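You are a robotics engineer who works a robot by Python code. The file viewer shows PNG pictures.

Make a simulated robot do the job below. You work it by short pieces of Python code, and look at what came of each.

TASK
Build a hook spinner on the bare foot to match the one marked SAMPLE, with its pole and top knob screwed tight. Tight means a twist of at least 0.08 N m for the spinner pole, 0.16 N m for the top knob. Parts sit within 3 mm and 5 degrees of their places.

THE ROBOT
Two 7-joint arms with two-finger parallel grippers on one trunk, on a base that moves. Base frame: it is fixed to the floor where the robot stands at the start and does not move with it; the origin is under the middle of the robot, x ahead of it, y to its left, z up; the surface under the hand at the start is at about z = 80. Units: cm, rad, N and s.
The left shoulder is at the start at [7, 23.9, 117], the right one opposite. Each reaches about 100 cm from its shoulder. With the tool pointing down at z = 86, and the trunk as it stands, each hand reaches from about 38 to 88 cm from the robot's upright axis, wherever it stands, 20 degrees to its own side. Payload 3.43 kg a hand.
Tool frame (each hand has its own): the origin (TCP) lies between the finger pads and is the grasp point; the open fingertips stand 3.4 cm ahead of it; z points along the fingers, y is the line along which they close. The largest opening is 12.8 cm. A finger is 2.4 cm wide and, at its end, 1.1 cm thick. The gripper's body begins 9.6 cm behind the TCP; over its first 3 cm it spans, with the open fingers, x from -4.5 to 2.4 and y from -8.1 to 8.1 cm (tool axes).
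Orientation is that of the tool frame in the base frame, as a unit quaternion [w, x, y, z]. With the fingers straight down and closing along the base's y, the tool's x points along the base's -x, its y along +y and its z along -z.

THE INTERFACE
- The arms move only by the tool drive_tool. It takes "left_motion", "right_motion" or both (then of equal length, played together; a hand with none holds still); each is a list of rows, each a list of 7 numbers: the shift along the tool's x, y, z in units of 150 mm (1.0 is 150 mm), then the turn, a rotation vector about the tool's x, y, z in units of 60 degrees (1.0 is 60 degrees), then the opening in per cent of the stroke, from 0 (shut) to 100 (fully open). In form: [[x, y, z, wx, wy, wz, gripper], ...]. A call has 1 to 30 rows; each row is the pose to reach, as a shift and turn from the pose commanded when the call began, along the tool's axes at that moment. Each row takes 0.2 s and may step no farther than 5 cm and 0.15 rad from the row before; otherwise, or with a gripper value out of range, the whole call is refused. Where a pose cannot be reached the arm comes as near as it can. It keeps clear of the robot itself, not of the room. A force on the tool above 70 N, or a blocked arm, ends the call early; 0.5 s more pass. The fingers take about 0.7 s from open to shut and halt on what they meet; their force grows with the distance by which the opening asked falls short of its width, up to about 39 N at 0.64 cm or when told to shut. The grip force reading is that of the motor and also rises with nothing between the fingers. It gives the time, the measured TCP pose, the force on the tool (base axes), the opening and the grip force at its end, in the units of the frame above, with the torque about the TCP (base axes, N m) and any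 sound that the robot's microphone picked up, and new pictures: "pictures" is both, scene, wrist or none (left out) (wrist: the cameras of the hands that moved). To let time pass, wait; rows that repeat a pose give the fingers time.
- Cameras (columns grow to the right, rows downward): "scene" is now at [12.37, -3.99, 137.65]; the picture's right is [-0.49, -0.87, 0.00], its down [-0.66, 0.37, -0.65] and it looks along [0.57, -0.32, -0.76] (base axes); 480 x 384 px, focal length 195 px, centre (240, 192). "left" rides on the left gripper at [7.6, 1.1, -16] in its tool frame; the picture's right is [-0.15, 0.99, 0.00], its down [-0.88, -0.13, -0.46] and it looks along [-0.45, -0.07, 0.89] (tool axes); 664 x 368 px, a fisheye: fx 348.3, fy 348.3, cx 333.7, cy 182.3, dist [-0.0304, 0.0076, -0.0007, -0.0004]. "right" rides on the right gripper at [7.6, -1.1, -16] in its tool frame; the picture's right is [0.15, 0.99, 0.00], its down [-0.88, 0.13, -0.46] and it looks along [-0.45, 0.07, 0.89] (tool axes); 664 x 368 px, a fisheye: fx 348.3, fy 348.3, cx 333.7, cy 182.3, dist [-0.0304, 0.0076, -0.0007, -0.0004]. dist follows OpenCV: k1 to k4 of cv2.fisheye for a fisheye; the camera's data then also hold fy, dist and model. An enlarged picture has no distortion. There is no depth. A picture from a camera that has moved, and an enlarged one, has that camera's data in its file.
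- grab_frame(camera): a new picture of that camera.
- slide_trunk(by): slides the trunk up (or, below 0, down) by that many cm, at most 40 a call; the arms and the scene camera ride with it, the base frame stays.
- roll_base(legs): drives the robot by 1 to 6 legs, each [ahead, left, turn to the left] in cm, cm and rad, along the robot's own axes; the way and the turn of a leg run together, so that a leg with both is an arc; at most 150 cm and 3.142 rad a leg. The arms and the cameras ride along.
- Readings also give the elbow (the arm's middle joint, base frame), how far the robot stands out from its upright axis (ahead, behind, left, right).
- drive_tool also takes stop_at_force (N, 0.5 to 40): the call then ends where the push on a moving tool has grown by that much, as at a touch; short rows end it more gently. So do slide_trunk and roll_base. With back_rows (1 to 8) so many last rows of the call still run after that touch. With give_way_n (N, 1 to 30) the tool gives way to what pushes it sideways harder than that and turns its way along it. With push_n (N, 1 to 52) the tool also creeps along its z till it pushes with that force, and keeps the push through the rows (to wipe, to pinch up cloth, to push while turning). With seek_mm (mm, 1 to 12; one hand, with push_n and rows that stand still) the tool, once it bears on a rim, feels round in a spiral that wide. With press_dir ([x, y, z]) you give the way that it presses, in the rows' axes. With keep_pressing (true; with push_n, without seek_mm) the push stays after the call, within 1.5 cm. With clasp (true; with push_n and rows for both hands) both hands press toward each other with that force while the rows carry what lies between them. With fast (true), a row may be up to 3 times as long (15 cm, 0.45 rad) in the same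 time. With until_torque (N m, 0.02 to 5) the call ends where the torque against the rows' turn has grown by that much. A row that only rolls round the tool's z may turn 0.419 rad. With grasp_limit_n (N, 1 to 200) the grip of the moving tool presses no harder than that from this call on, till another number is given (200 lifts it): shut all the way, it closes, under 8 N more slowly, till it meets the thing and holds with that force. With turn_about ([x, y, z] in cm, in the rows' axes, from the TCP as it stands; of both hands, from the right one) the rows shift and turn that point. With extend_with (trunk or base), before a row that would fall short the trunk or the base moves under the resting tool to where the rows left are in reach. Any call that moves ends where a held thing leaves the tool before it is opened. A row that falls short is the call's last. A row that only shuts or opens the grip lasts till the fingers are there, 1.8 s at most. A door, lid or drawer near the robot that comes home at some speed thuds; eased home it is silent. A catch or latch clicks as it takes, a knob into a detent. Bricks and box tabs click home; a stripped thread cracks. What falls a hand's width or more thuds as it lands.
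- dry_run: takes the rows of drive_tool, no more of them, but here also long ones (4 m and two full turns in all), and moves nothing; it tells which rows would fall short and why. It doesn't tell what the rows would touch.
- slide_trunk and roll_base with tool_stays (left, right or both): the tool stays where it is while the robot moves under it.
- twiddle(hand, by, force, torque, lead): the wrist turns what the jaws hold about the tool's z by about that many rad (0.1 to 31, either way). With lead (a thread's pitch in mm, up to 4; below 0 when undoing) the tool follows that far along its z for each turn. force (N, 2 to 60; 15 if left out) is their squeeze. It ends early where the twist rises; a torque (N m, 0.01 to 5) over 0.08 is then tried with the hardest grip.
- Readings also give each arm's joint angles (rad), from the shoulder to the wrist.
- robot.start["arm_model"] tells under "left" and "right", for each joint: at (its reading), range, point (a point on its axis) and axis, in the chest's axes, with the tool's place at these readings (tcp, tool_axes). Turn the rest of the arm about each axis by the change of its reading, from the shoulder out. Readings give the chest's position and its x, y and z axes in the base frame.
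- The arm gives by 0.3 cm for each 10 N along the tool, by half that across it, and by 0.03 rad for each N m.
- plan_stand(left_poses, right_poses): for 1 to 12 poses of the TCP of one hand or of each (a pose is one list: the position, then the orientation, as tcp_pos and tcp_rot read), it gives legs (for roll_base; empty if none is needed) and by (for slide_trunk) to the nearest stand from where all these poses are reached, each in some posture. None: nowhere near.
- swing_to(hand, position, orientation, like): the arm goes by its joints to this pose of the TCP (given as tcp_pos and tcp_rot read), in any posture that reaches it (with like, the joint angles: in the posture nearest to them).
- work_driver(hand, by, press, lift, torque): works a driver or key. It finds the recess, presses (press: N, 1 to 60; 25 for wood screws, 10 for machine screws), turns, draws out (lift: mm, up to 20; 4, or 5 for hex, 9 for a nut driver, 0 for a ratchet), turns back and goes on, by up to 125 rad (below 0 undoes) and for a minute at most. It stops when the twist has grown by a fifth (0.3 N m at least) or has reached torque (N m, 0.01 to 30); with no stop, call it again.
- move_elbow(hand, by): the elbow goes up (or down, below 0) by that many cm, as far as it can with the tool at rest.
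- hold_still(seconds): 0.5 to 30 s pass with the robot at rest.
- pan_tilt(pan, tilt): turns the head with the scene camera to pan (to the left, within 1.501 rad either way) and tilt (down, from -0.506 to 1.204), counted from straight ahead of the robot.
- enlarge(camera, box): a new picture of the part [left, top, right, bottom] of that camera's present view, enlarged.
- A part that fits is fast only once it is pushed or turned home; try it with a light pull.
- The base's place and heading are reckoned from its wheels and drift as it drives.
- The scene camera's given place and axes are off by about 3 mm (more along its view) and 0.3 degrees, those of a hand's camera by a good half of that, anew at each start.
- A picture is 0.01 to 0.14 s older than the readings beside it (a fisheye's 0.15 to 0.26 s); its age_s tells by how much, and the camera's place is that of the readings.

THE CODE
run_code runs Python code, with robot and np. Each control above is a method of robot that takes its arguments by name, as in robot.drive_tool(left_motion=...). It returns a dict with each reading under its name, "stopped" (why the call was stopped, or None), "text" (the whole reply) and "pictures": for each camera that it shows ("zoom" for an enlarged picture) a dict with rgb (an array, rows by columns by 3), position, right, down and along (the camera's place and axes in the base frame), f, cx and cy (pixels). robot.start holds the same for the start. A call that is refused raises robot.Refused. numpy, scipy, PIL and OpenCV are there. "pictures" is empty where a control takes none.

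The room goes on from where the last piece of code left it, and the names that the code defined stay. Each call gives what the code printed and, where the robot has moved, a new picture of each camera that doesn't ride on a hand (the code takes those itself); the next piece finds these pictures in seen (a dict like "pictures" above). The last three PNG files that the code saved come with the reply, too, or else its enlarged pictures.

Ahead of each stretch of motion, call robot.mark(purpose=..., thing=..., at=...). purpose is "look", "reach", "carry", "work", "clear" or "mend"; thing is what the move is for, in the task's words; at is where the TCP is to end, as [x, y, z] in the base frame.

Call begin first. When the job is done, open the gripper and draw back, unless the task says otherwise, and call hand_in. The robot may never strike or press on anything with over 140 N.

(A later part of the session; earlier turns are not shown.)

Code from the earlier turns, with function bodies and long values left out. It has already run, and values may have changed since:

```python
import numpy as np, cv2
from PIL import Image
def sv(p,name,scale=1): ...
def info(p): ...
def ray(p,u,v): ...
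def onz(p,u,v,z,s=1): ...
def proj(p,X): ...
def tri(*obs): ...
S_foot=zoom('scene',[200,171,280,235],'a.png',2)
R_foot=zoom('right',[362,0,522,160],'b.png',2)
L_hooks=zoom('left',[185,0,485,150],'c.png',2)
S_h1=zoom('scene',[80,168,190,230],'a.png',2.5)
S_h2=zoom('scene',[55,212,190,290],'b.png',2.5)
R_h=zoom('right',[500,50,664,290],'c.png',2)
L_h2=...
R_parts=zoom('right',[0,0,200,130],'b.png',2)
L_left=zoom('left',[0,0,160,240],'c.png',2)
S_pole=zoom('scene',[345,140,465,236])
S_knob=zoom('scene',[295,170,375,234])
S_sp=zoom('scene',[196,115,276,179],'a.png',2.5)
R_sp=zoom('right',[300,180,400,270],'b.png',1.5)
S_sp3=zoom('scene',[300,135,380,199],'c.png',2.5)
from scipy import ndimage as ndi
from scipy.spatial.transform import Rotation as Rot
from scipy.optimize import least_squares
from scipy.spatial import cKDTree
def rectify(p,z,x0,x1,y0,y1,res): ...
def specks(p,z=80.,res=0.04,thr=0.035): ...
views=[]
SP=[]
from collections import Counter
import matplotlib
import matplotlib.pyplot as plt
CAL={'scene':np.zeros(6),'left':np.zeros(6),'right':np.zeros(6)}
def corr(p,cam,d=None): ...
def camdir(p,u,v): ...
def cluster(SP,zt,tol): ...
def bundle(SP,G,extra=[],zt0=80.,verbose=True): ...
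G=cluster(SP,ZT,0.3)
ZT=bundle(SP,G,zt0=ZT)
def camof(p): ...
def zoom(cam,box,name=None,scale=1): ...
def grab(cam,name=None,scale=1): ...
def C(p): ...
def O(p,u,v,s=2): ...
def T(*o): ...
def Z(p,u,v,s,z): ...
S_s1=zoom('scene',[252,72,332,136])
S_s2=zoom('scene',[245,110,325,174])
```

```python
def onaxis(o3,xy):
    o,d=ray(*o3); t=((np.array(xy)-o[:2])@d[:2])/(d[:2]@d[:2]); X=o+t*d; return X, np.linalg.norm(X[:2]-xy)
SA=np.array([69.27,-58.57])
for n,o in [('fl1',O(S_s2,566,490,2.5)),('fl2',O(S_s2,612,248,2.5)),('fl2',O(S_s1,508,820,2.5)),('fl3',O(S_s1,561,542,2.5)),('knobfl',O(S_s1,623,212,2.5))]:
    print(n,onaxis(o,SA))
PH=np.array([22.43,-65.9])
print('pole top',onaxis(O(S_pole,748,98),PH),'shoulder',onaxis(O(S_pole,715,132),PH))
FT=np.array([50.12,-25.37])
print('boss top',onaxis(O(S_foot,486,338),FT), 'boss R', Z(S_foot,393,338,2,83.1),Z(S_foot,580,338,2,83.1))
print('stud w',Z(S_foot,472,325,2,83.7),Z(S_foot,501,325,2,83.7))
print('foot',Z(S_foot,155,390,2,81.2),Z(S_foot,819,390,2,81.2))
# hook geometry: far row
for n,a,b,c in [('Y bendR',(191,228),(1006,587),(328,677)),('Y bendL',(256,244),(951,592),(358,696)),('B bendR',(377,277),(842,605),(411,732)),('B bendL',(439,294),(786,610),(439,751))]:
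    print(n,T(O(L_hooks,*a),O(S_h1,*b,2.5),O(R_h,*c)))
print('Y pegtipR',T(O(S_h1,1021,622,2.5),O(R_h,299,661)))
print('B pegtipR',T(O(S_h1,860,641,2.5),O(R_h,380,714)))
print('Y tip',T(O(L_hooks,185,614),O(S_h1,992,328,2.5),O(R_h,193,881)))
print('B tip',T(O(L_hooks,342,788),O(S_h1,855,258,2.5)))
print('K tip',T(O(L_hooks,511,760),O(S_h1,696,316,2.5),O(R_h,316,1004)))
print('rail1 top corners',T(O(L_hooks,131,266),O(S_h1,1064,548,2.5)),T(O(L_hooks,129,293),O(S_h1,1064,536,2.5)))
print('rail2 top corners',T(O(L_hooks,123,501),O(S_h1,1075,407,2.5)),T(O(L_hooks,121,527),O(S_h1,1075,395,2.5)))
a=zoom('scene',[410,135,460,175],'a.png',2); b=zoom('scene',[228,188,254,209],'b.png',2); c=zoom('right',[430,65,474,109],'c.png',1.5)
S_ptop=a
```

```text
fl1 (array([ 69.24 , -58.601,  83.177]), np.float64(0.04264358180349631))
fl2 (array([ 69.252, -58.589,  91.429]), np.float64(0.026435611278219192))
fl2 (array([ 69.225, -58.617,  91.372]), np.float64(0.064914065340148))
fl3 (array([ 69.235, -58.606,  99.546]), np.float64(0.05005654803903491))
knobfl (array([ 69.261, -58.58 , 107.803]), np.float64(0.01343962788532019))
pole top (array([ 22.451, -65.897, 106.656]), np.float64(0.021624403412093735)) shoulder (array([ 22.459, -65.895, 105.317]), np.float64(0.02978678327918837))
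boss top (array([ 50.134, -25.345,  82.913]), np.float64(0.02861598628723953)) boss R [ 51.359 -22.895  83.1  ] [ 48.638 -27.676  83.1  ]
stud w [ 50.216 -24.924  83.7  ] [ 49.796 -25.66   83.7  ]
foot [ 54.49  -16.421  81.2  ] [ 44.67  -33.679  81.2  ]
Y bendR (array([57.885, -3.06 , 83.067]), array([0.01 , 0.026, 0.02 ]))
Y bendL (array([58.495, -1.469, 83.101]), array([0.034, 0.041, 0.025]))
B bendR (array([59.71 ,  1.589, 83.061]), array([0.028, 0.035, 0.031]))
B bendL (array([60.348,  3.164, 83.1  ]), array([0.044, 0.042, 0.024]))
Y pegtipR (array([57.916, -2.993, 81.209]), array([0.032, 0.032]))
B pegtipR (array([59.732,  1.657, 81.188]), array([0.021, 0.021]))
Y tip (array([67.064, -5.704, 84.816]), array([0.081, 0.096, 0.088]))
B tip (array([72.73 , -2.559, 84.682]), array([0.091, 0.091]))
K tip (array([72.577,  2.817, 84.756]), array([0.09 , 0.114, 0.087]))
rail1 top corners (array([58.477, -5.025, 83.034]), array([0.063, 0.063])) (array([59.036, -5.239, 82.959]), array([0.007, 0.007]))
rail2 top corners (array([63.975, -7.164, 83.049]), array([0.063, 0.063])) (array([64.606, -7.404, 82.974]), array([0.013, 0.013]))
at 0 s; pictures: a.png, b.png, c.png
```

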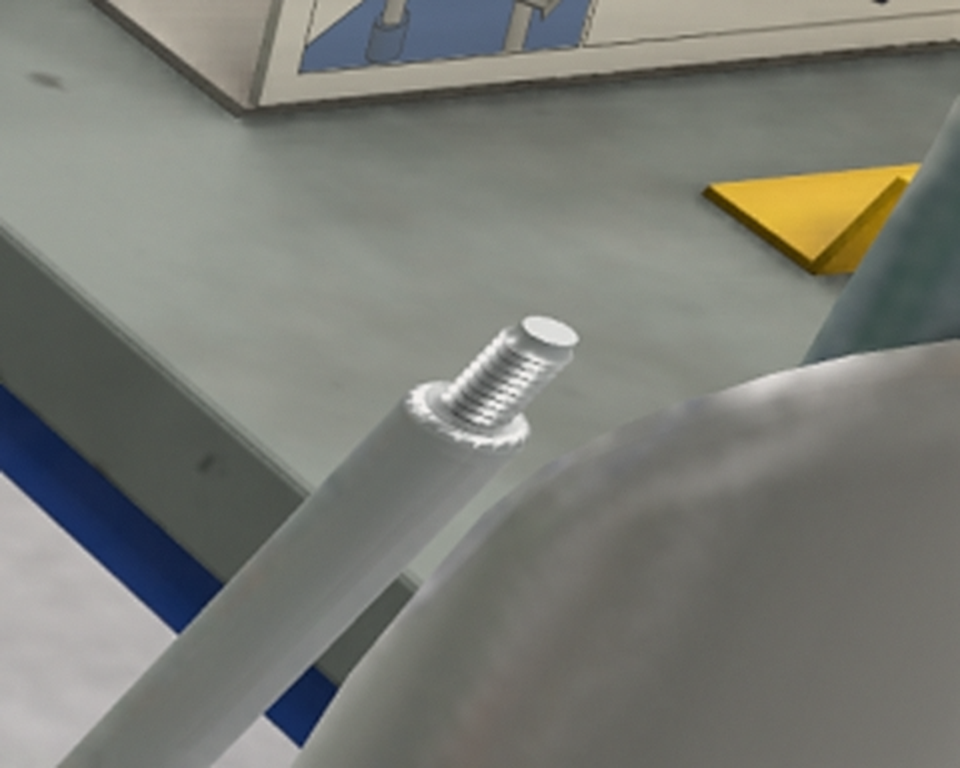

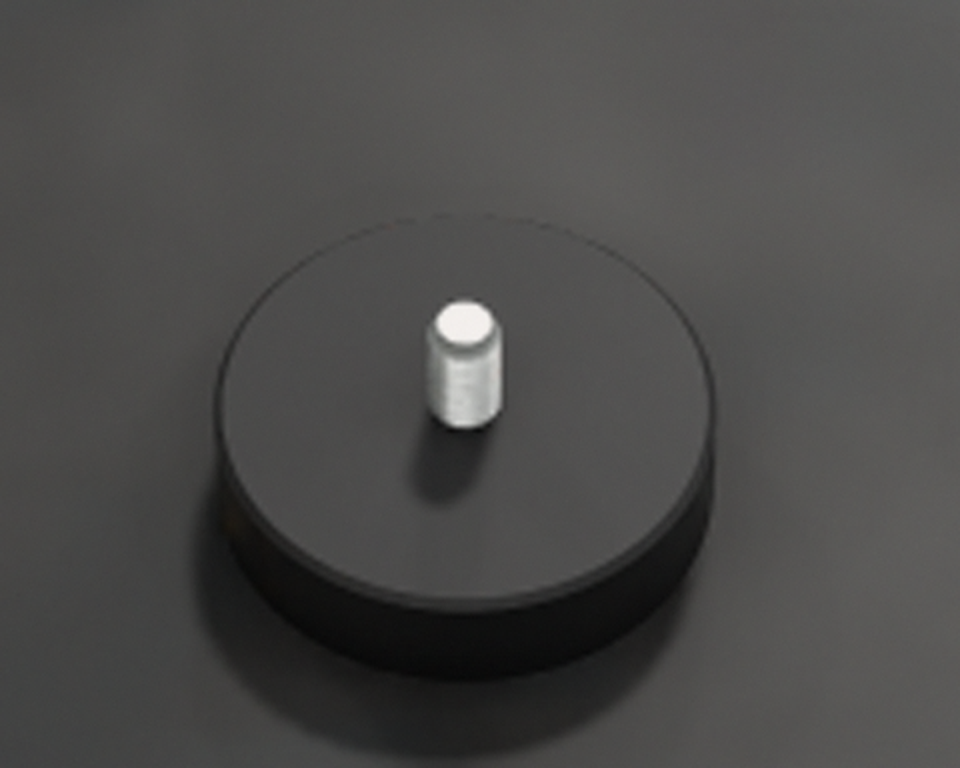

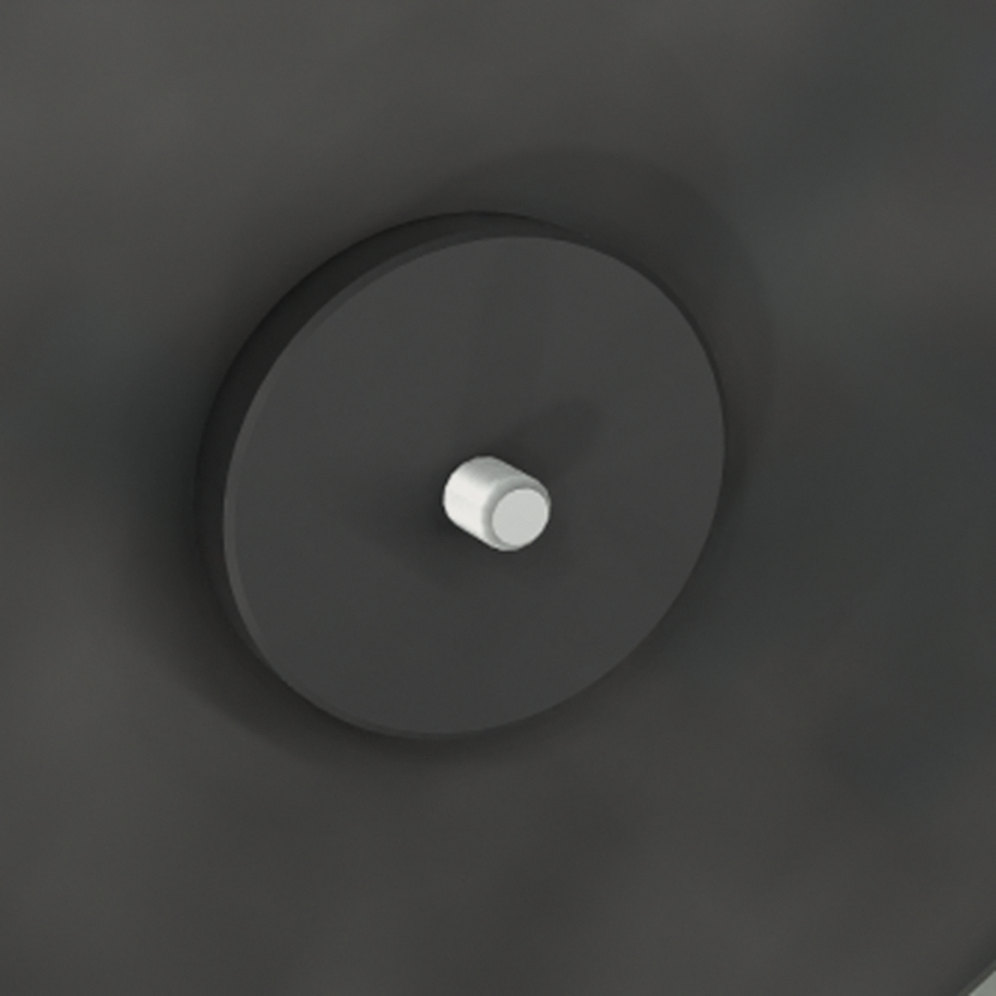

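```python
S_gl=zoom('scene',[0,0,160,150],'a.png',2); S_gr=zoom('scene',[225,0,375,140],'b.png',2)
ST={'r':robot.start}
def pose(h):
    r=ST['r']; q=r[h+'_tcp_rot']; return np.array(r[h+'_tcp_pos'],float),Rot.from_quat([q[1],q[2],q[3],q[0]]).as_matrix()
from PIL import ImageDraw
def overlay(p,pts,name,s=2,lines=[],r=2):
    im=Image.fromarray(p['rgb']); im=im.resize((int(im.width*s),int(im.height*s)),Image.LANCZOS); d=ImageDraw.Draw(im)
    q=C(p)
    for L in lines:
        uv=(proj(q,L)+.5)*s-.5; d.line([tuple(a) for a in uv],fill=(255,0,255),width=1)
    if len(pts):
        for u,v in (proj(q,pts)+.5)*s-.5: d.ellipse([u-r,v-r,u+r,v+r],fill=(255,0,0))
    im.save(name)
for h,p,n in (('left',S_gl,'a.png'),('right',S_gr,'b.png')):
    P,R=pose(h); sg=1 if h=='left' else -1
    pts=[P+R@np.array(v) for v in [(0,0,0),(7.6,1.1*sg,-16),(0,0,-16),(0,0,-24),(10,1.1*sg,-16),(7.6,1.1*sg,-13)]]
    box=[[P+R@np.array(v) for v in [(2.4,8.1,z),(2.4,-8.1,z),(-4.5,-8.1,z),(-4.5,8.1,z),(2.4,8.1,z)]] for z in (-9.6,-12.6)]
    overlay(p,pts,n,2,box,3)
```

```text
at 0 s; pictures: a.png, b.png
```

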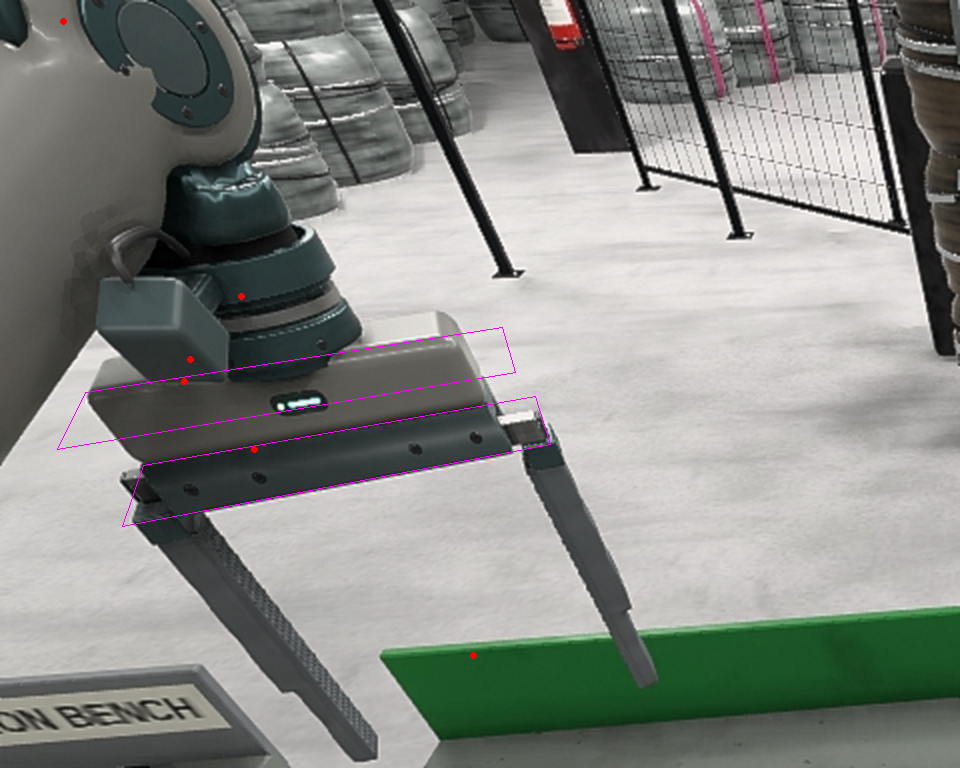

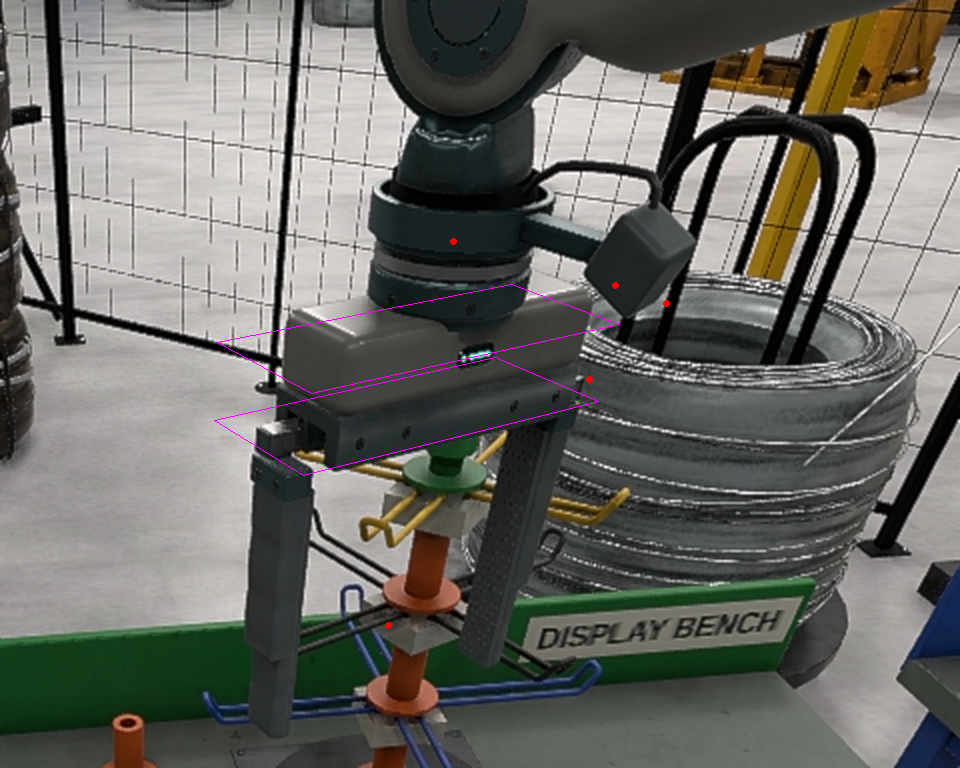

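```python
from scipy.spatial.transform import Slerp
AM=robot.start['arm_model']
def fk(h,q,chest=None,CA=None):
    m=AM[h]; r=ST['r']
    chest=np.array(r['chest position']) if chest is None else chest
    CA=np.array(r['chest axes']).T if CA is None else CA
    R=np.eye(3); t=np.zeros(3); pts=[]
    for i in range(7):
        p=np.array(m['point'][i]); a=np.array(m['axis'][i]); a=a/np.linalg.norm(a)
        pts.append(R@p+t)
        Ri=Rot.from_rotvec(a*(q[i]-m['at'][i])).as_matrix()
        t=R@(p-Ri@p)+t; R=R@Ri
    P=R@np.array(m['tcp'])+t; Rt=R@np.array(m['tool_axes']).T
    return chest+CA@P, CA@Rt, np.array([chest+CA@p for p in pts])
for h in('left','right'):
    P,R,pts=fk(h,robot.start[h+'_joint angles']); print(P,pose(h)[0],'\n',pts)
def Rtool(az,tilt=0.):
    """az: azimuth (deg) of the tool's +x (camera side); tilt: fingers lean toward that side"""
    a=np.radians(az); t=np.radians(tilt); e=np.array([np.cos(a),np.sin(a),0]); up=np.array([0,0,1.])
    z=-up*np.cos(t)+e*np.sin(t); x=e*np.cos(t)+up*np.sin(t)
    return np.stack([x,np.cross(z,x),z],1)
def quat(R):
    q=Rot.from_matrix(R).as_quat(); return [float(q[3]),float(q[0]),float(q[1]),float(q[2])]
def torows(P0,R0,poses):
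    return [[*map(float,R0.T@(P-P0)/15),*map(float,Rot.from_matrix(R0.T@R).as_rotvec()/np.radians(60)),float(g)] for P,R,g in poses]
P0,R0=pose('right')
r=robot.dry_run(right_motion=torows(P0,R0,[(np.array([35,-55,114.]),Rtool(150),40),(np.array([22.4,-65.9,114.]),Rtool(110),40),(np.array([22.4,-65.9,102.]),Rtool(110),40)]))
print(r)
```

```text
[ 72.525   7.243 109.027] [ 73.12   7.11 108.71] 
 [[  6.87   16.33  117.015]
 [  6.87   23.95  117.016]
 [ 19.56   26.003 117.085]
 [ 49.599  28.009 118.848]
 [ 58.685  22.614 122.725]
 [ 72.482   7.267 132.628]
 [ 72.49    7.261 127.128]]
[ 51.547 -40.199 109.941] [ 52.26 -40.42 109.66] 
 [[  6.87  -16.33  117.019]
 [  6.87  -23.94  117.019]
 [ 10.621 -33.786 124.376]
 [ 22.479 -55.807 141.244]
 [ 33.055 -52.204 139.912]
 [ 51.462 -40.186 133.531]
 [ 51.477 -40.187 128.031]]
{'stopped': None, 'text': 'every row is in reach', 'every row is in reach': '', 'pictures': {}}
at 0 s; pictures: scene
```

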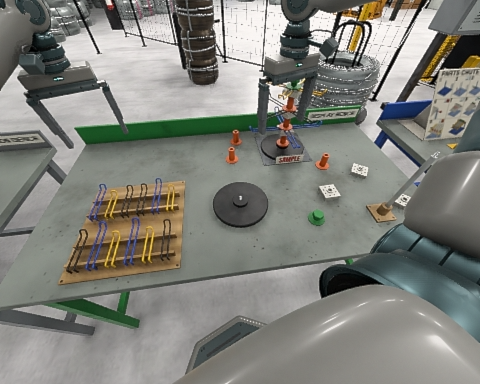

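```python
def azi(a,b): d=b-a; return np.degrees(np.arctan2(d[1],d[0]))
for n,p,a,b,z in [('blue',S_s2,(712,273),(1095,243),90.7),('blue',S_s2,(602,317),(738,572),90.7),('black',S_s1,(600,611),(878,775),98.9),('black',S_s1,(515,600),(228,703),98.9),('yellow',S_s1,(690,275),(1028,347),107.1),('yellow',S_s1,(618,281),(480,408),107.1)]:
    A,B=Z(p,*a,2.5,z),Z(p,*b,2.5,z); print(n,azi(A,B),np.linalg.norm(B[:2]-SA))
def ik(h,P,R,q0,chest=None,it=60):
    q=np.array(q0,float); rg=np.array(AM[h]['range']); 
    for k in range(it):
        Pc,Rc,pts=fk(h,q,chest); e=np.r_[(P-Pc)/30,Rot.from_matrix(R@Rc.T).as_rotvec()]
        if np.linalg.norm(e)<1e-4: break
        J=np.zeros((6,7))
        for i in range(7):
            dq=q.copy(); dq[i]+=1e-4; P2,R2,_=fk(h,dq,chest); J[:,i]=np.r_[(P2-Pc)/30,Rot.from_matrix(R2@Rc.T).as_rotvec()]/1e-4
        W=np.ones(7); 
        for _ in range(2):
            Jw=J*W; d=W*(Jw.T@np.linalg.solve(Jw@Jw.T+1e-3*np.eye(6),e))
            d*=min(1,0.3/np.abs(d).max()); W=np.where(((q+d)<rg[:,0])|((q+d)>rg[:,1]),0.02,W)
        q=np.clip(q+d,rg[:,0],rg[:,1])
    return q,np.linalg.norm(e),pts
def follow(h,poses,q0=None,chest=None,show=True):
    q=np.array(ST['r'][h+'_joint angles'] if q0 is None else q0); Pp,Rp,_=fk(h,q,chest)
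    for name,P,R in poses:
        P=np.array(P,float); sl=Slerp([0,1],Rot.from_matrix([Rp,R]))
        for t in np.linspace(0,1,7)[1:]: q,e,pts=ik(h,Pp+(P-Pp)*t,sl(t).as_matrix(),q,chest)
        Pp,Rp=P,R
        if show: print(f'{name:10s} err {e:.3f} q',np.round(q,2),'elbow',np.round(pts[3],0),'wrist',np.round(pts[5],0))
    return q
F=lambda r,az,z: np.array([FT[0]+r*np.cos(np.radians(az)),FT[1]+r*np.sin(np.radians(az)),z])
print('RIGHT')
follow('right',[('pole',(22.4,-65.9,102),Rtool(130)),('foot',F(0,0,105),Rtool(170)),('mid',(40,-50,115),Rtool(100,0))])
follow('right',[('mid',(40,-50,115),Rtool(80,0)),('sp3',(49.5,-65,86.5),Rtool(-20,38)),('top',F(0,0,116),Rtool(30,38)),('down',F(1,210,89),Rtool(30,38)),('hub1',(37.8,-56.7,83.4),Rtool(-19,38))])
print('LEFT')
for tilt in (0,15):
  follow('left',[('near',(45,2,86),Rtool(158.6,tilt)),('far',(72,19,86),Rtool(158.6,tilt)),('p-21',F(6.5,-21,94),Rtool(159,tilt)),('p69',F(6.5,69,94),Rtool(249,tilt)),('p159',F(6.5,159,94),Rtool(339,tilt))])
  follow('left',[('p-21',F(6.5,-21,94),Rtool(159,tilt)),('p-111',F(6.5,-111,94),Rtool(69,tilt))])
```

```text
blue -111.94119846901349 14.490805244037622
blue 159.0002300966065 14.183584238978483
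black -175.74631016454472 12.207783461730578
black 93.32179341199016 11.693163112996634
yellow -149.1056080795678 10.390341583351448
yellow 117.88372537703056 10.08303661725771
RIGHT
pole       err 0.000 q [ 0.83  2.23 -1.06  2.06  1.9  -1.28  0.77] elbow [-10. -60. 134.] wrist [ 22. -66. 126.]
foot       err 0.000 q [-0.68  2.46  0.69  2.09  2.09 -1.1   1.15] elbow [ 31. -49. 142.] wrist [ 50. -25. 129.]
mid        err 0.000 q [ 0.09  2.05  0.12  2.    2.1  -1.56  1.83] elbow [  8. -62. 137.] wrist [ 40. -50. 139.]
mid        err 0.000 q [ 0.09  2.3  -0.11  2.    2.26 -1.3   2.01] elbow [  7. -56. 146.] wrist [ 40. -50. 139.]
sp3        err 0.000 q [-0.65  2.31 -0.54  1.99  2.66  0.43  2.99] elbow [ 26. -57. 137.] wrist [ 36. -60. 105.]
top        err 0.056 q [-0.07  2.57  0.06  2.33  2.54 -0.25  3.  ] elbow [ 12. -47. 153.] wrist [ 38. -34. 135.]
down       err 0.005 q [-0.85  2.57  0.03  2.47  2.86  0.64  2.37] elbow [ 36. -47. 138.] wrist [ 37. -33. 108.]
hub1       err 0.000 q [-0.49  2.12 -0.71  2.36  2.82  0.77  2.55] elbow [ 19. -62. 134.] wrist [ 24. -52. 102.]
LEFT
near       err 0.000 q [ 1.1   0.31 -1.25  2.09  1.25 -1.92  1.28] elbow [45. 34. 99.] wrist [ 45.   2. 110.]
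far        err 0.000 q [ 1.26  0.44 -1.2   1.27  1.23 -1.71  0.38] elbow [ 45.  40. 106.] wrist [ 72.  19. 110.]
p-21       err 0.000 q [ 1.55 -0.4  -1.52  0.93  1.52 -1.61  0.96] elbow [ 45.   4. 117.] wrist [ 56. -28. 118.]
p69        err 0.000 q [ 1.52 -0.15 -1.49  1.41  1.51 -1.65  2.76] elbow [ 49.  14. 115.] wrist [ 52. -19. 118.]
p159       err 0.796 q [ 0.29 -0.4  -0.66  1.9  -0.41 -2.01  3.  ] elbow [20.  5. 81.] wrist [ 41. -10. 102.]
p-21       err 0.000 q [ 1.56 -0.4  -1.53  0.93  1.54 -1.6   0.96] elbow [ 45.   4. 117.] wrist [ 56. -28. 118.]
p-111      err 0.134 q [ 1.66 -0.4  -1.68  1.13  1.71 -1.47 -0.33] elbow [ 45.   4. 114.] wrist [ 50. -29. 118.]
near       err 0.000 q [ 1.15  0.27 -1.28  1.89  1.48 -1.95  1.22] elbow [ 46.  32. 101.] wrist [ 51.  -0. 109.]
far        err 0.000 q [ 1.35  0.29 -1.3   0.91  1.34 -1.86  0.23] elbow [ 48.  33. 109.] wrist [ 78.  17. 109.]
p-21       err 0.187 q [ 1.65 -0.4  -1.78  0.73  1.99 -1.6   0.83] elbow [ 45.   4. 116.] wrist [ 63. -24. 117.]
p69        err 0.000 q [ 1.75 -0.04 -1.81  1.5   1.89 -1.11  2.66] elbow [ 49.  19. 124.] wrist [ 55. -14. 117.]
p159       err 0.756 q [ 2.33 -0.36 -2.48  1.79  2.86 -0.23  3.  ] elbow [ 37.   7. 142.] wrist [ 47. -11. 115.]
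p-21       err 0.201 q [ 1.52 -0.4  -1.43  0.7   1.61 -1.76  0.87] elbow [ 45.   4. 119.] wrist [ 63. -24. 117.]
p-111      err 0.387 q [ 1.72 -0.4  -1.78  1.1   1.75 -1.6  -0.22] elbow [ 45.   4. 116.] wrist [ 51. -29. 117.]
at 0 s; pictures: none, as the robot has not moved
```

```python
BA=-21.38
def Rz(d): return Rot.from_euler('z',d,degrees=True).as_matrix()
def uv2b(u,v,z): return Rz(BA)@np.array([u,v,z],float)
def test(u0,v0,hd,dz):
    ch=np.array([0.37,0,117+dz]); Rr=Rz(-(BA+hd)); o=uv2b(u0,v0,0)
    W=lambda P: Rr@(np.array(P,float)-o)
    def tp(g,az,tilt,ahead=2.6):
        R=Rr@Rtool(az,tilt); return W(g)-R[:,2]*ahead,R
    print('---',u0,v0,hd,dz)
    q0=[1.5,0.5,-1.4,1.8,1.5,-1.6,0.8]
    L=[('nearR',*tp(uv2b(43,19,83.1),BA+180,15)),('nearL',*tp(uv2b(43,44,83.1),BA+180,15)),('farL',*tp(uv2b(59.5,44,83.1),BA+180,15))]
    q=follow('left',L,q0,ch)
    for seq in ([0,25,51,90,115],[-39,-65,-90,-129,-155,-180,-219]):
        follow('left',[(f'p{a}',*tp(F(6.5,BA+a,90.7),BA+a+180,15)) for a in [0]+seq],q0,ch)
    follow('left',[('sp2',*tp([84.2,-42.1,84.8],BA+160,-30,2)),('top',*tp(F(0,0,115),BA+160,-30,2)),('down',*tp(F(0,0,87.7),BA+160,-30,2))],q0,ch)
    q0=[0.,1.8,0.3,1.9,2.1,-1.4,0.6]
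    follow('right',[('pole',*tp([22.4,-65.9,102],BA+180,0,0)),('foot',*tp(F(0,0,104),BA+180,0,0)),('hub1',*tp([37.9,-56.7,81],161,-30,2.4)),('top',*tp(F(0,0,111),BA+180,-30,2.4)),('down',*tp(F(0,0,89.6),BA+180,-30,2.4)),('hub3',*tp([21.7,-76.4,81],110,0,2.4)),('sp3',*tp([50.7,-66.2,85],130,-10,2))],q0,ch)
test(11,-3,0,8)
```

```text
--- 11 -3 0 8
nearR      err 0.000 q [ 1.12  0.89 -1.6   2.36  1.36 -1.53  1.49] elbow [ 33.  55. 112.] wrist [ 39.  22. 108.]
nearL      err 0.000 q [ 1.13  1.45 -1.61  2.16  1.43 -1.4   0.72] elbow [ 14.  66. 121.] wrist [ 39.  47. 108.]
farL       err 0.000 q [ 1.22  1.14 -1.55  1.69  1.53 -1.52  0.55] elbow [ 26.  62. 118.] wrist [ 55.  47. 108.]
p0         err 0.000 q [ 1.35  0.21 -1.5   1.6   1.61 -1.65  1.39] elbow [ 48.  30. 116.] wrist [ 58.  -2. 116.]
p0         err 0.000 q [ 1.35  0.21 -1.5   1.6   1.61 -1.65  1.39] elbow [ 48.  30. 116.] wrist [ 58.  -2. 116.]
p25        err 0.000 q [ 1.31  0.35 -1.46  1.73  1.59 -1.57  1.81] elbow [ 47.  36. 115.] wrist [ 57.   3. 116.]
p51        err 0.000 q [ 1.28  0.47 -1.44  1.91  1.52 -1.48  2.3 ] elbow [ 45.  41. 114.] wrist [ 53.   8. 116.]
p90        err 0.000 q [ 0.76  0.38 -0.85  2.2   1.11 -1.96  2.97] elbow [36. 38. 97.] wrist [ 45.  11. 116.]
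p115       err 0.222 q [ 0.43  0.26 -0.61  2.32  0.74 -2.01  3.  ] elbow [27. 33. 88.] wrist [ 40.  13. 112.]
p0         err 0.000 q [ 1.35  0.21 -1.5   1.6   1.61 -1.65  1.39] elbow [ 48.  30. 116.] wrist [ 58.  -2. 116.]
p-39       err 0.000 q [ 1.38  0.04 -1.57  1.52  1.57 -1.74  0.82] elbow [ 49.  23. 117.] wrist [ 55. -11. 116.]
p-65       err 0.000 q [ 1.4  -0.04 -1.62  1.58  1.53 -1.76  0.49] elbow [ 49.  19. 118.] wrist [ 51. -14. 116.]
p-90       err 0.000 q [ 1.43 -0.07 -1.66  1.7   1.47 -1.77  0.22] elbow [ 49.  18. 119.] wrist [ 45. -16. 116.]
p-129      err 0.000 q [ 1.47 -0.06 -1.74  1.98  1.36 -1.72 -0.2 ] elbow [ 49.  18. 120.] wrist [ 37. -13. 116.]
p-155      err 0.000 q [ 1.5   0.   -1.79  2.17  1.26 -1.66 -0.51] elbow [ 50.  21. 121.] wrist [ 33.  -8. 116.]
p-180      err 0.000 q [ 1.54  0.1  -1.85  2.32  1.15 -1.55 -0.87] elbow [ 50.  25. 123.] wrist [ 32.  -2. 116.]
p-219      err 0.000 q [ 1.64  0.33 -1.97  2.42  1.05 -1.25 -1.63] elbow [ 48.  35. 126.] wrist [ 35.   6. 116.]
sp2        err 0.000 q [ 1.27  0.06 -1.5   0.96  0.97 -1.01  0.68] elbow [ 48.  23. 112.] wrist [ 71.  -1. 107.]
top        err 0.000 q [ 1.65  0.23 -1.22  2.36  1.36 -1.87  1.69] elbow [ 49.  31. 129.] wrist [ 33.   2. 137.]
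down       err 0.000 q [ 1.21  0.29 -1.74  2.32  0.61 -1.68  1.67] elbow [ 46.  33. 110.] wrist [ 33.   2. 110.]
pole       err 0.000 q [-0.27  1.24  0.55  2.31  1.5  -1.97  0.59] elbow [  6. -65. 113.] wrist [ 34. -50. 126.]
foot       err 0.286 q [-1.15  2.57  1.22  2.24  1.74 -1.13  1.65] elbow [ 42. -45. 139.] wrist [ 45. -12. 130.]
hub1       err 0.061 q [-1.15  2.55 -0.09  2.38 -0.24 -0.89  2.67] elbow [ 36. -54. 134.] wrist [ 33. -37. 105.]
top        err 0.560 q [-1.14  2.57  1.49  2.51  1.4  -1.47  2.04] elbow [ 41. -44. 141.] wrist [ 31. -12. 142.]
down       err 0.505 q [-1.15  2.57  0.87  2.51  0.79 -1.07  2.21] elbow [ 42. -45. 138.] wrist [ 37. -17. 120.]
hub3       err 0.000 q [-1.06  2.52 -0.57  1.89  1.16  0.26  2.05] elbow [ 38. -50. 139.] wrist [ 37. -60. 107.]
sp3        err 0.000 q [-1.1   2.56  0.23  1.78  1.64 -0.47  1.48] elbow [ 41. -47. 139.] wrist [ 56. -38. 110.]
at 0 s; pictures: none, as the robot has not moved
```

```python
def testR(u0,v0,hd,dz):
    ch=np.array([0.37,0,117+dz]); Rr=Rz(-(BA+hd)); o=uv2b(u0,v0,0)
    W=lambda P: Rr@(np.array(P,float)-o)
    def tp(g,az,tilt,ahead=2.6):
        R=Rr@Rtool(az,tilt); return W(g)-R[:,2]*ahead,R
    q0=[1.5,0.8,-1.4,1.8,1.5,-1.6,0.8]
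    print(fk('right',q0,ch)[:2])
    follow('right',[('abovepole',*tp([22.4,-65.9,115],BA+180,0,0)),('pole',*tp([22.4,-65.9,102],BA+180,0,0)),('foot',*tp(F(0,0,104),BA+180,0,0)),('hub1',*tp([37.9,-56.7,81],161,-30,2.4)),('top',*tp(F(0,0,111),BA+180,-30,2.4)),('down',*tp(F(0,0,89.6),BA+180,-30,2.4)),('hub3',*tp([21.7,-76.4,81],110,0,2.4)),('sp3',*tp([50.7,-66.2,85],130,-10,2))],q0,ch)
testR(10,-3,0,8)
print(robot.start['text'][-600:])
```

```text
(array([ 62.174, -24.745, 104.093]), array([[-0.977, -0.191,  0.095],
       [-0.186,  0.981,  0.055],
       [-0.104,  0.036, -0.994]]))
abovepole  err 0.000 q [ 1.68  1.61 -1.24  2.22  1.84 -1.92  0.65] elbow [  8. -67. 126.] wrist [ 35. -50. 139.]
pole       err 0.000 q [ 1.49  1.68 -1.48  2.29  1.58 -1.57  0.61] elbow [  5. -67. 125.] wrist [ 35. -50. 126.]
foot       err 0.000 q [ 1.56  0.36 -1.48  2.09  1.6  -1.65  1.73] elbow [ 48. -36. 125.] wrist [ 46.  -2. 128.]
hub1       err 0.000 q [ 1.1   1.3  -1.83  2.36  0.38 -1.04  1.42] elbow [ 20. -64. 118.] wrist [ 33. -37. 104.]
top        err 0.000 q [ 2.01  0.28 -1.69  2.4   1.41 -1.54  2.13] elbow [ 45. -33. 142.] wrist [ 33.  -2. 134.]
down       err 0.000 q [ 1.62  0.18 -2.07  2.36  0.83 -1.54  2.32] elbow [ 50. -29. 125.] wrist [ 33.  -2. 112.]
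hub3       err 0.000 q [ 1.98  1.59 -2.49  1.87  1.4  -1.09  1.18] elbow [  9. -67. 123.] wrist [ 38. -60. 107.]
sp3        err 0.000 q [ 1.82  0.87 -2.39  1.75  1.43 -0.89  1.42] elbow [ 36. -55. 130.] wrist [ 57. -38. 110.]
.6, 28.12, 118.74]
right_tcp_pos: [52.26, -40.42, 109.66]
right_tcp_rot: [-0.001, 0.0, 1.0, 0.0]
right_wrist_force: [-0.7, -0.7, -0.4]
right_wrist_torque: [0.0, -0.02, -0.01]
right_grip_width: 12.79
right_grip_force: 0.0
right_joint angles: [-0.471, 2.269, 0.469, 1.904, 2.128, -1.286, 0.579]
right_elbow: [22.37, -55.63, 141.36]
trunk travel left (down, up): [-65.0, 29.0]
robot x, y, heading: [0.05, -0.08, -0.003]
stands out: [78.9, 29.9, 36.6, 64.9]
chest position: [0.37, -0.16, 116.98]
chest axes: [[1.0, 0.0, -0.0043], [0.0, 1.0, 0.0014], [0.0043, -0.0014, 1.0]]
head pan, tilt: [-0.51, 0.859]
at 0 s; pictures: none, as the robot has not moved
```

```python
def upd(r,show=True,hands=('left','right')):
    if 'left_tcp_pos' in r or 'right_tcp_pos' in r:
        d=dict(ST['r']); d.update(r); ST['r']=d
    if show:
        print('stopped:',r.get('stopped'),'t',r.get('time_s'))
        for h in hands:
            if h+'_tcp_pos' in r:
                P,R=pose(h)
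                print(h,P,'az %.2f tilt %.2f side %.2f'%(np.degrees(np.arctan2(-R[0,1],R[1,1]))+180 if False else np.degrees(np.arctan2(R[0,1],-R[1,1]))%360,np.degrees(np.arcsin(R[2,0])),np.degrees(np.arcsin(R[2,1]))),'F',r[h+'_wrist_force'],'T',r[h+'_wrist_torque'],'w',r[h+'_grip_width'],'gf',r[h+'_grip_force'])
                print('   q',r[h+'_joint angles'],'elbow',r[h+'_elbow'])
        known=('time_s','left_','right_','trunk travel','robot x','stands out','chest','head pan')
        for l in r['text'].split('\n'):
            if not l.startswith(known): print('  >',l)
    return r
robot.mark(purpose='reach',thing='spinner pole',at=[22.4,-65.9,102])
r=upd(robot.slide_trunk(by=12))
r=upd(robot.roll_base(legs=[[9.25,-4.78,-0.37]]))
print(r['robot x, y, heading'],r['chest position'],r['head pan, tilt'])
```

```text
stopped: None t 2.1
left [ 73.11   7.21 120.64] az 180.11 tilt 0.11 side 0.00 F [0.1, 0.5, 0.7] T [-0.01, -0.03, 0.02] w 12.81 gf 0.2
   q [1.578, 0.162, -1.058, 1.061, 1.306, -2.016, 0.84] elbow [49.65, 27.89, 130.56]
right [ 52.17 -40.33 121.41] az 180.00 tilt 0.11 side 0.11 F [0.5, 0.0, 0.0] T [0.01, 0.01, 0.02] w 12.79 gf 0.0
   q [-0.473, 2.267, 0.468, 1.904, 2.128, -1.285, 0.578] elbow [22.47, -55.94, 152.98]
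stopped: None t 4.4
left [ 78.84 -25.95 120.8 ] az 158.80 tilt 0.13 side 0.09 F [-0.2, 1.0, 0.6] T [0.02, -0.01, 0.0] w 12.81 gf 0.0
   q [1.578, 0.162, -1.058, 1.061, 1.306, -2.018, 0.84] elbow [64.44, 1.79, 130.96]
right [ 42.1  -62.59 121.63] az 158.91 tilt 0.13 side 0.09 F [-0.1, -0.2, -0.7] T [-0.02, 0.03, 0.0] w 12.79 gf 0.0
   q [-0.471, 2.269, 0.469, 1.904, 2.128, -1.286, 0.578] elbow [9.1, -66.27, 153.14]
[7.75, -6.54, -0.37] [8.39, -6.51, 128.94] [-0.51, 0.859]
at 4 s; pictures: scene
```

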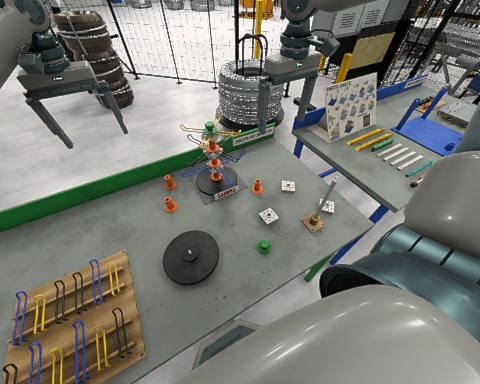

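```python
def collect(cam,st):
    if cam=='scene': boxes=[[x,y,x+90,min(y+72,384)] for x in range(0,400,78) for y in range(130,330,60)]
    else: boxes=[[x,y,min(x+120,664),y+100] for x in range(0,560,110) for y in (0,80,160)]
    n=0
    for b in boxes:
        p=zoom(cam,b); p['st']=st
        for u,v,s in specks(p):
            q={k:v_ for k,v_ in p.items() if k!='rgb'}; SP.append((cam,st,q,u,v,s)); n+=1
    return n
for cam in ('scene','left','right'): print(cam,collect(cam,1))
T0=np.zeros(3)
def old2new(X,T=None):
    T=T0 if T is None else T
    X=np.array(X,float); c,s=np.cos(T[2]),np.sin(T[2]); Y=X.copy()
    Y[...,0]=c*(X[...,0]-50)-s*(X[...,1]+25)+50+T[0]; Y[...,1]=s*(X[...,0]-50)+c*(X[...,1]+25)-25+T[1]; return Y
def spxy(s,zt): 
    X=onz(corr(s[2],s[0]),s[3],s[4],zt); return old2new(X) if s[1]==0 else X
A=np.array([spxy(s,ZT) for s in SP if s[1]==0])[:,:2]; B=np.array([spxy(s,ZT) for s in SP if s[1]==1])[:,:2]
tr=cKDTree(B); best=(0,)
for th in np.arange(-0.02,0.0201,0.002):
    for dx in np.arange(-1.5,1.51,0.1):
        for dy in np.arange(-1.5,1.51,0.1):
            n=(tr.query(old2new(A,[dx,dy,th]),distance_upper_bound=0.2)[0]<0.2).sum()
            if n>best[0]: best=(n,dx,dy,th)
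print(best,len(A)); T0=np.array(best[1:])
S1_s=zoom('scene',[170,110,260,206],'a.png',2.5)
```

```text
scene 152
left 135
right 150
(np.int64(338), np.float64(-0.19999999999999885), np.float64(1.3322676295501878e-15), np.float64(-1.734723475976807e-17)) 388
at 4 s; pictures: a.png
```

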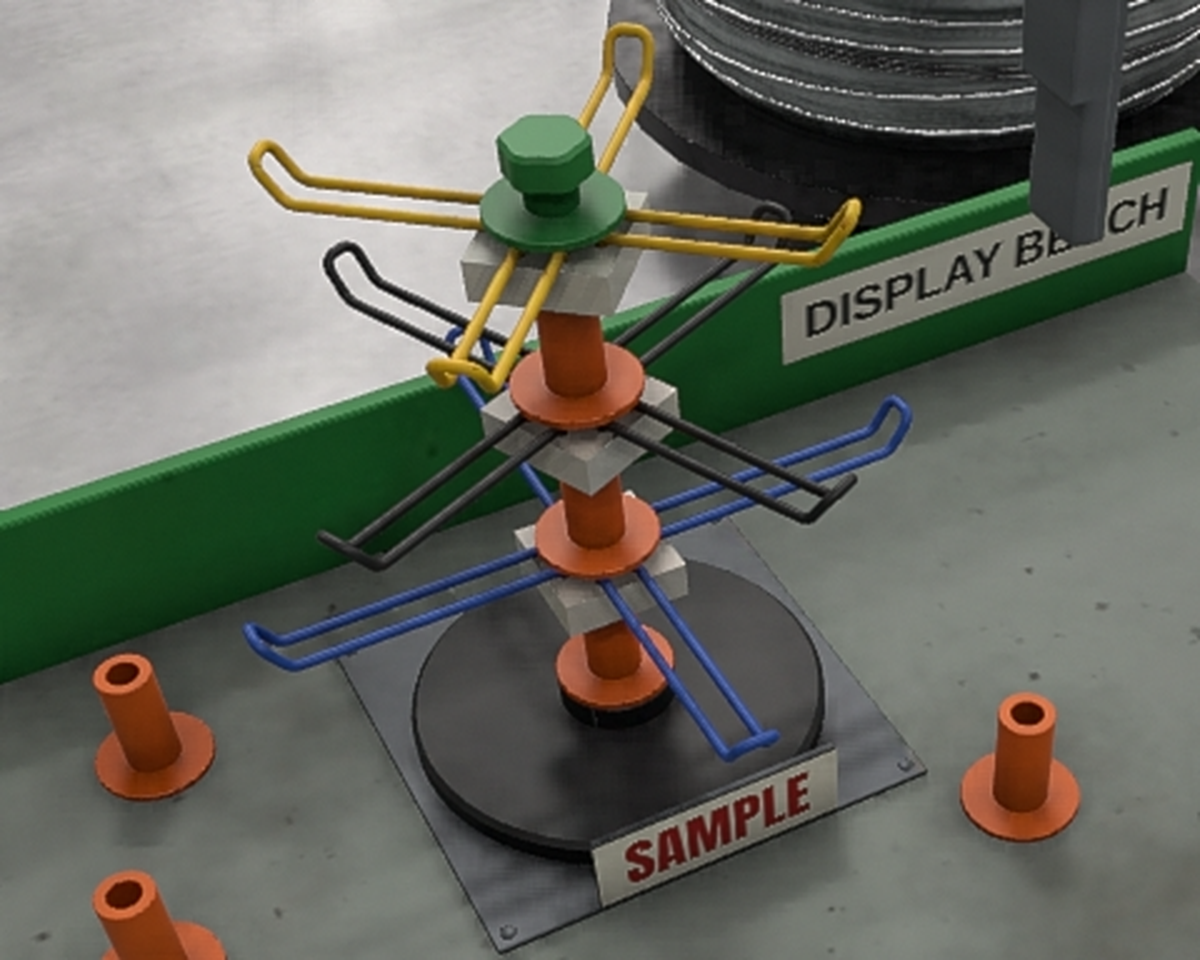

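```python
from scipy.cluster.hierarchy import fcluster,linkage
NU={}
def cluster(tol):
    P=np.array([spxy(s,ZT) for s in SP]); lab=fcluster(linkage(P[:,:2],'complete'),tol,'distance'); G=[]
    for l in set(lab):
        keys={}
        for i in np.nonzero(lab==l)[0]: keys.setdefault(SP[i][:2],[]).append(i)
        if len(keys)>=2: G.append([v[int(np.argmax([SP[i][2]['f'] for i in v]))] for v in keys.values()])
    return G
def bundle2(tol=0.4,sp=0.025,sr=0.0006,verbose=True):
    global ZT,T0
    G=cluster(tol); cams=['scene','left','right']
    idx=[i for g in G for i in g]; gid=np.array([k for k,g in enumerate(G) for i in g])
    keys=sorted(set(SP[i][:2] for i in idx)); ki=np.array([keys.index(SP[i][:2]) for i in idx])
    ci=np.array([cams.index(SP[i][0]) for i in idx]); old=np.array([SP[i][1]==0 for i in idx])
    R0=np.array([np.stack([SP[i][2]['right'],SP[i][2]['down'],SP[i][2]['along']],1) for i in idx])
    P0=np.array([SP[i][2]['position'] for i in idx]); D=np.array([camdir(SP[i][2],SP[i][3],SP[i][4]) for i in idx])
    cnt=np.bincount(gid)
    def pts(x):
        d=x[:18].reshape(3,6)[ci]+x[22:].reshape(-1,6)[ki]; Rd=Rot.from_rotvec(d[:,3:]).as_matrix()
        o=P0+np.einsum('nij,nj->ni',R0,d[:,:3]); dd=np.einsum('nij,njk,nk->ni',R0,Rd,D)
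        X=o+dd*((x[18]-o[:,2])/dd[:,2])[:,None]
        X[old]=old2new(X[old],x[19:22])
        M=np.stack([np.bincount(gid,X[:,k])/cnt for k in range(2)],1)
        return X[:,:2]-M[gid]
    sig=np.r_[np.array([[.25,.25,.5,.004,.004,.004]]+[[.15,.15,.2,.0025,.0025,.0025]]*2).ravel(),0.5,1,1,0.02,np.tile([sp]*3+[sr]*3,len(keys))]
    mu=np.zeros(len(sig)); mu[18]=80
    def res(x):
        r=pts(x).ravel()/0.015; r=np.sign(r)*np.sqrt(2*np.log1p(r**2/2))
        return np.r_[r,(x-mu)/sig]
    x0=np.r_[CAL['scene'],CAL['left'],CAL['right'],ZT,T0,np.concatenate([NU.get(k,np.zeros(6)) for k in keys])]
    s=least_squares(res,x0,x_scale=sig)
    for k,c in enumerate(cams): CAL[c]=s.x[6*k:6*k+6].copy()
    for k,key in enumerate(keys): NU[key]=s.x[22+6*k:28+6*k].copy()
    ZT=s.x[18]; T0=s.x[19:22].copy()
    r=np.linalg.norm(pts(s.x),axis=1); sd=np.sqrt(np.diag(np.linalg.inv(s.jac.T@s.jac)))
    if verbose:
        print(len(G),'groups; med res %.4f zt %.3f +- %.3f'%(np.median(r),ZT,sd[18]),'T0',T0*[1,1,57.3])
        for k,c in enumerate(cams): print(c,CAL[c][:3],np.degrees(CAL[c][3:]),'sd',sd[6*k:6*k+3],np.degrees(sd[6*k+3:6*k+6]))
        for key in keys[-12:]: print(key,(ki==keys.index(key)).sum(),NU[key][:3],np.degrees(NU[key][3:]))
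bundle2(0.5); bundle2(0.3)
CUR={'scene':1,'left':1,'right':1}
def C(p):
    d=CAL[p['cam']]+NU.get((p['cam'],p.get('st',0)),0)
    q=corr(p,p['cam'],d)
    if p.get('st',0)==0:
        Rt=Rz(np.degrees(T0[2])); q['position']=old2new(q['position'])
        for k in ('right','down','along'): q[k]=Rt@q[k]
    return q
_zoom=zoom;_grab=grab
def zoom(cam,box,name=None,scale=1):
    p=_zoom(cam,box,name,scale); p['st']=CUR[cam]; return p
def grab(cam,name=None,scale=1):
    p=_grab(cam,name,scale); p['st']=CUR[cam]; return p
def zoomat(cam,X,half,name=None,scale=1):
    """zoom about a 3D point; half: half-size of the box in cm at that point"""
    g=grab(cam); q=C(g); X=np.array(X,float); uv=proj(q,X)[0]; h,w=g['rgb'].shape[:2]
    k=half*g['f']/(np.linalg.norm(X-q['position']) if cam!='scene' else (X-q['position'])@q['along'])
    kx=k*(1.25 if cam=='scene' else 1)
    b=[np.clip(uv[0]-kx,0,w-4),np.clip(uv[1]-k,0,h-4),np.clip(uv[0]+kx,4,w),np.clip(uv[1]+k,4,h)]
    return zoom(cam,b,name,scale)
S1_s['st']=1
print('stud',T(O(S_foot,486,306),O(R_foot,640,821),O(L_left,548,695)))
S1_pt=zoomat('scene',[22.3,-65.9,105],5,'a.png',2); S1_ph=zoomat('scene',[22.3,-65.9,84],8,'b.png',2)
R1_p=zoomat('right',[22.3,-65.9,90],12,'c.png',1.5)
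```

```text
148 groups; med res 0.0067 zt 79.675 +- 0.143 T0 [-0.143  0.301  0.048]
scene [0.223 0.047 0.34 ] [-0.185 -0.145  0.338] sd [0.115 0.106 0.144] [0.025 0.06  0.068]
left [ 0.259  0.093 -0.136] [0.027 0.208 0.117] sd [0.108 0.105 0.132] [0.025 0.045 0.077]
right [-0.162 -0.089  0.008] [0.009 0.179 0.089] sd [0.107 0.105 0.133] [0.025 0.045 0.077]
('left', 0) 80 [ 0.041 -0.016 -0.002] [ 0.009 -0.038 -0.067]
('left', 1) 102 [-0.034  0.018 -0.   ] [-0.008  0.05   0.074]
('right', 0) 82 [-0.029  0.012 -0.087] [-0.023 -0.074 -0.01 ]
('right', 1) 100 [ 0.025 -0.015  0.087] [0.024 0.084 0.015]
('scene', 0) 137 [-0.008 -0.003  0.048] [0.005 0.018 0.026]
('scene', 1) 119 [ 0.01   0.003 -0.047] [-0.009 -0.021 -0.019]
150 groups; med res 0.0067 zt 79.680 +- 0.143 T0 [-0.146  0.297  0.045]
scene [0.222 0.046 0.343] [-0.183 -0.146  0.337] sd [0.115 0.106 0.144] [0.025 0.06  0.068]
left [ 0.257  0.094 -0.137] [0.028 0.209 0.117] sd [0.108 0.105 0.132] [0.025 0.045 0.077]
right [-0.16  -0.09   0.009] [0.005 0.179 0.089] sd [0.107 0.105 0.133] [0.025 0.045 0.077]
('left', 0) 80 [ 0.041 -0.015 -0.002] [ 0.01  -0.037 -0.068]
('left', 1) 102 [-0.034  0.018  0.   ] [-0.008  0.049  0.074]
('right', 0) 67 [-0.029  0.009 -0.086] [-0.026 -0.073 -0.009]
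('right', 1) 97 [ 0.025 -0.012  0.086] [0.027 0.083 0.015]
('scene', 0) 137 [-0.008 -0.005  0.048] [0.005 0.017 0.025]
('scene', 1) 119 [ 0.011  0.005 -0.047] [-0.009 -0.02  -0.017]
stud (array([ 49.974, -25.13 ,  84.135]), array([0.02 , 0.016, 0.008]))
at 4 s; pictures: a.png, b.png, c.png
```

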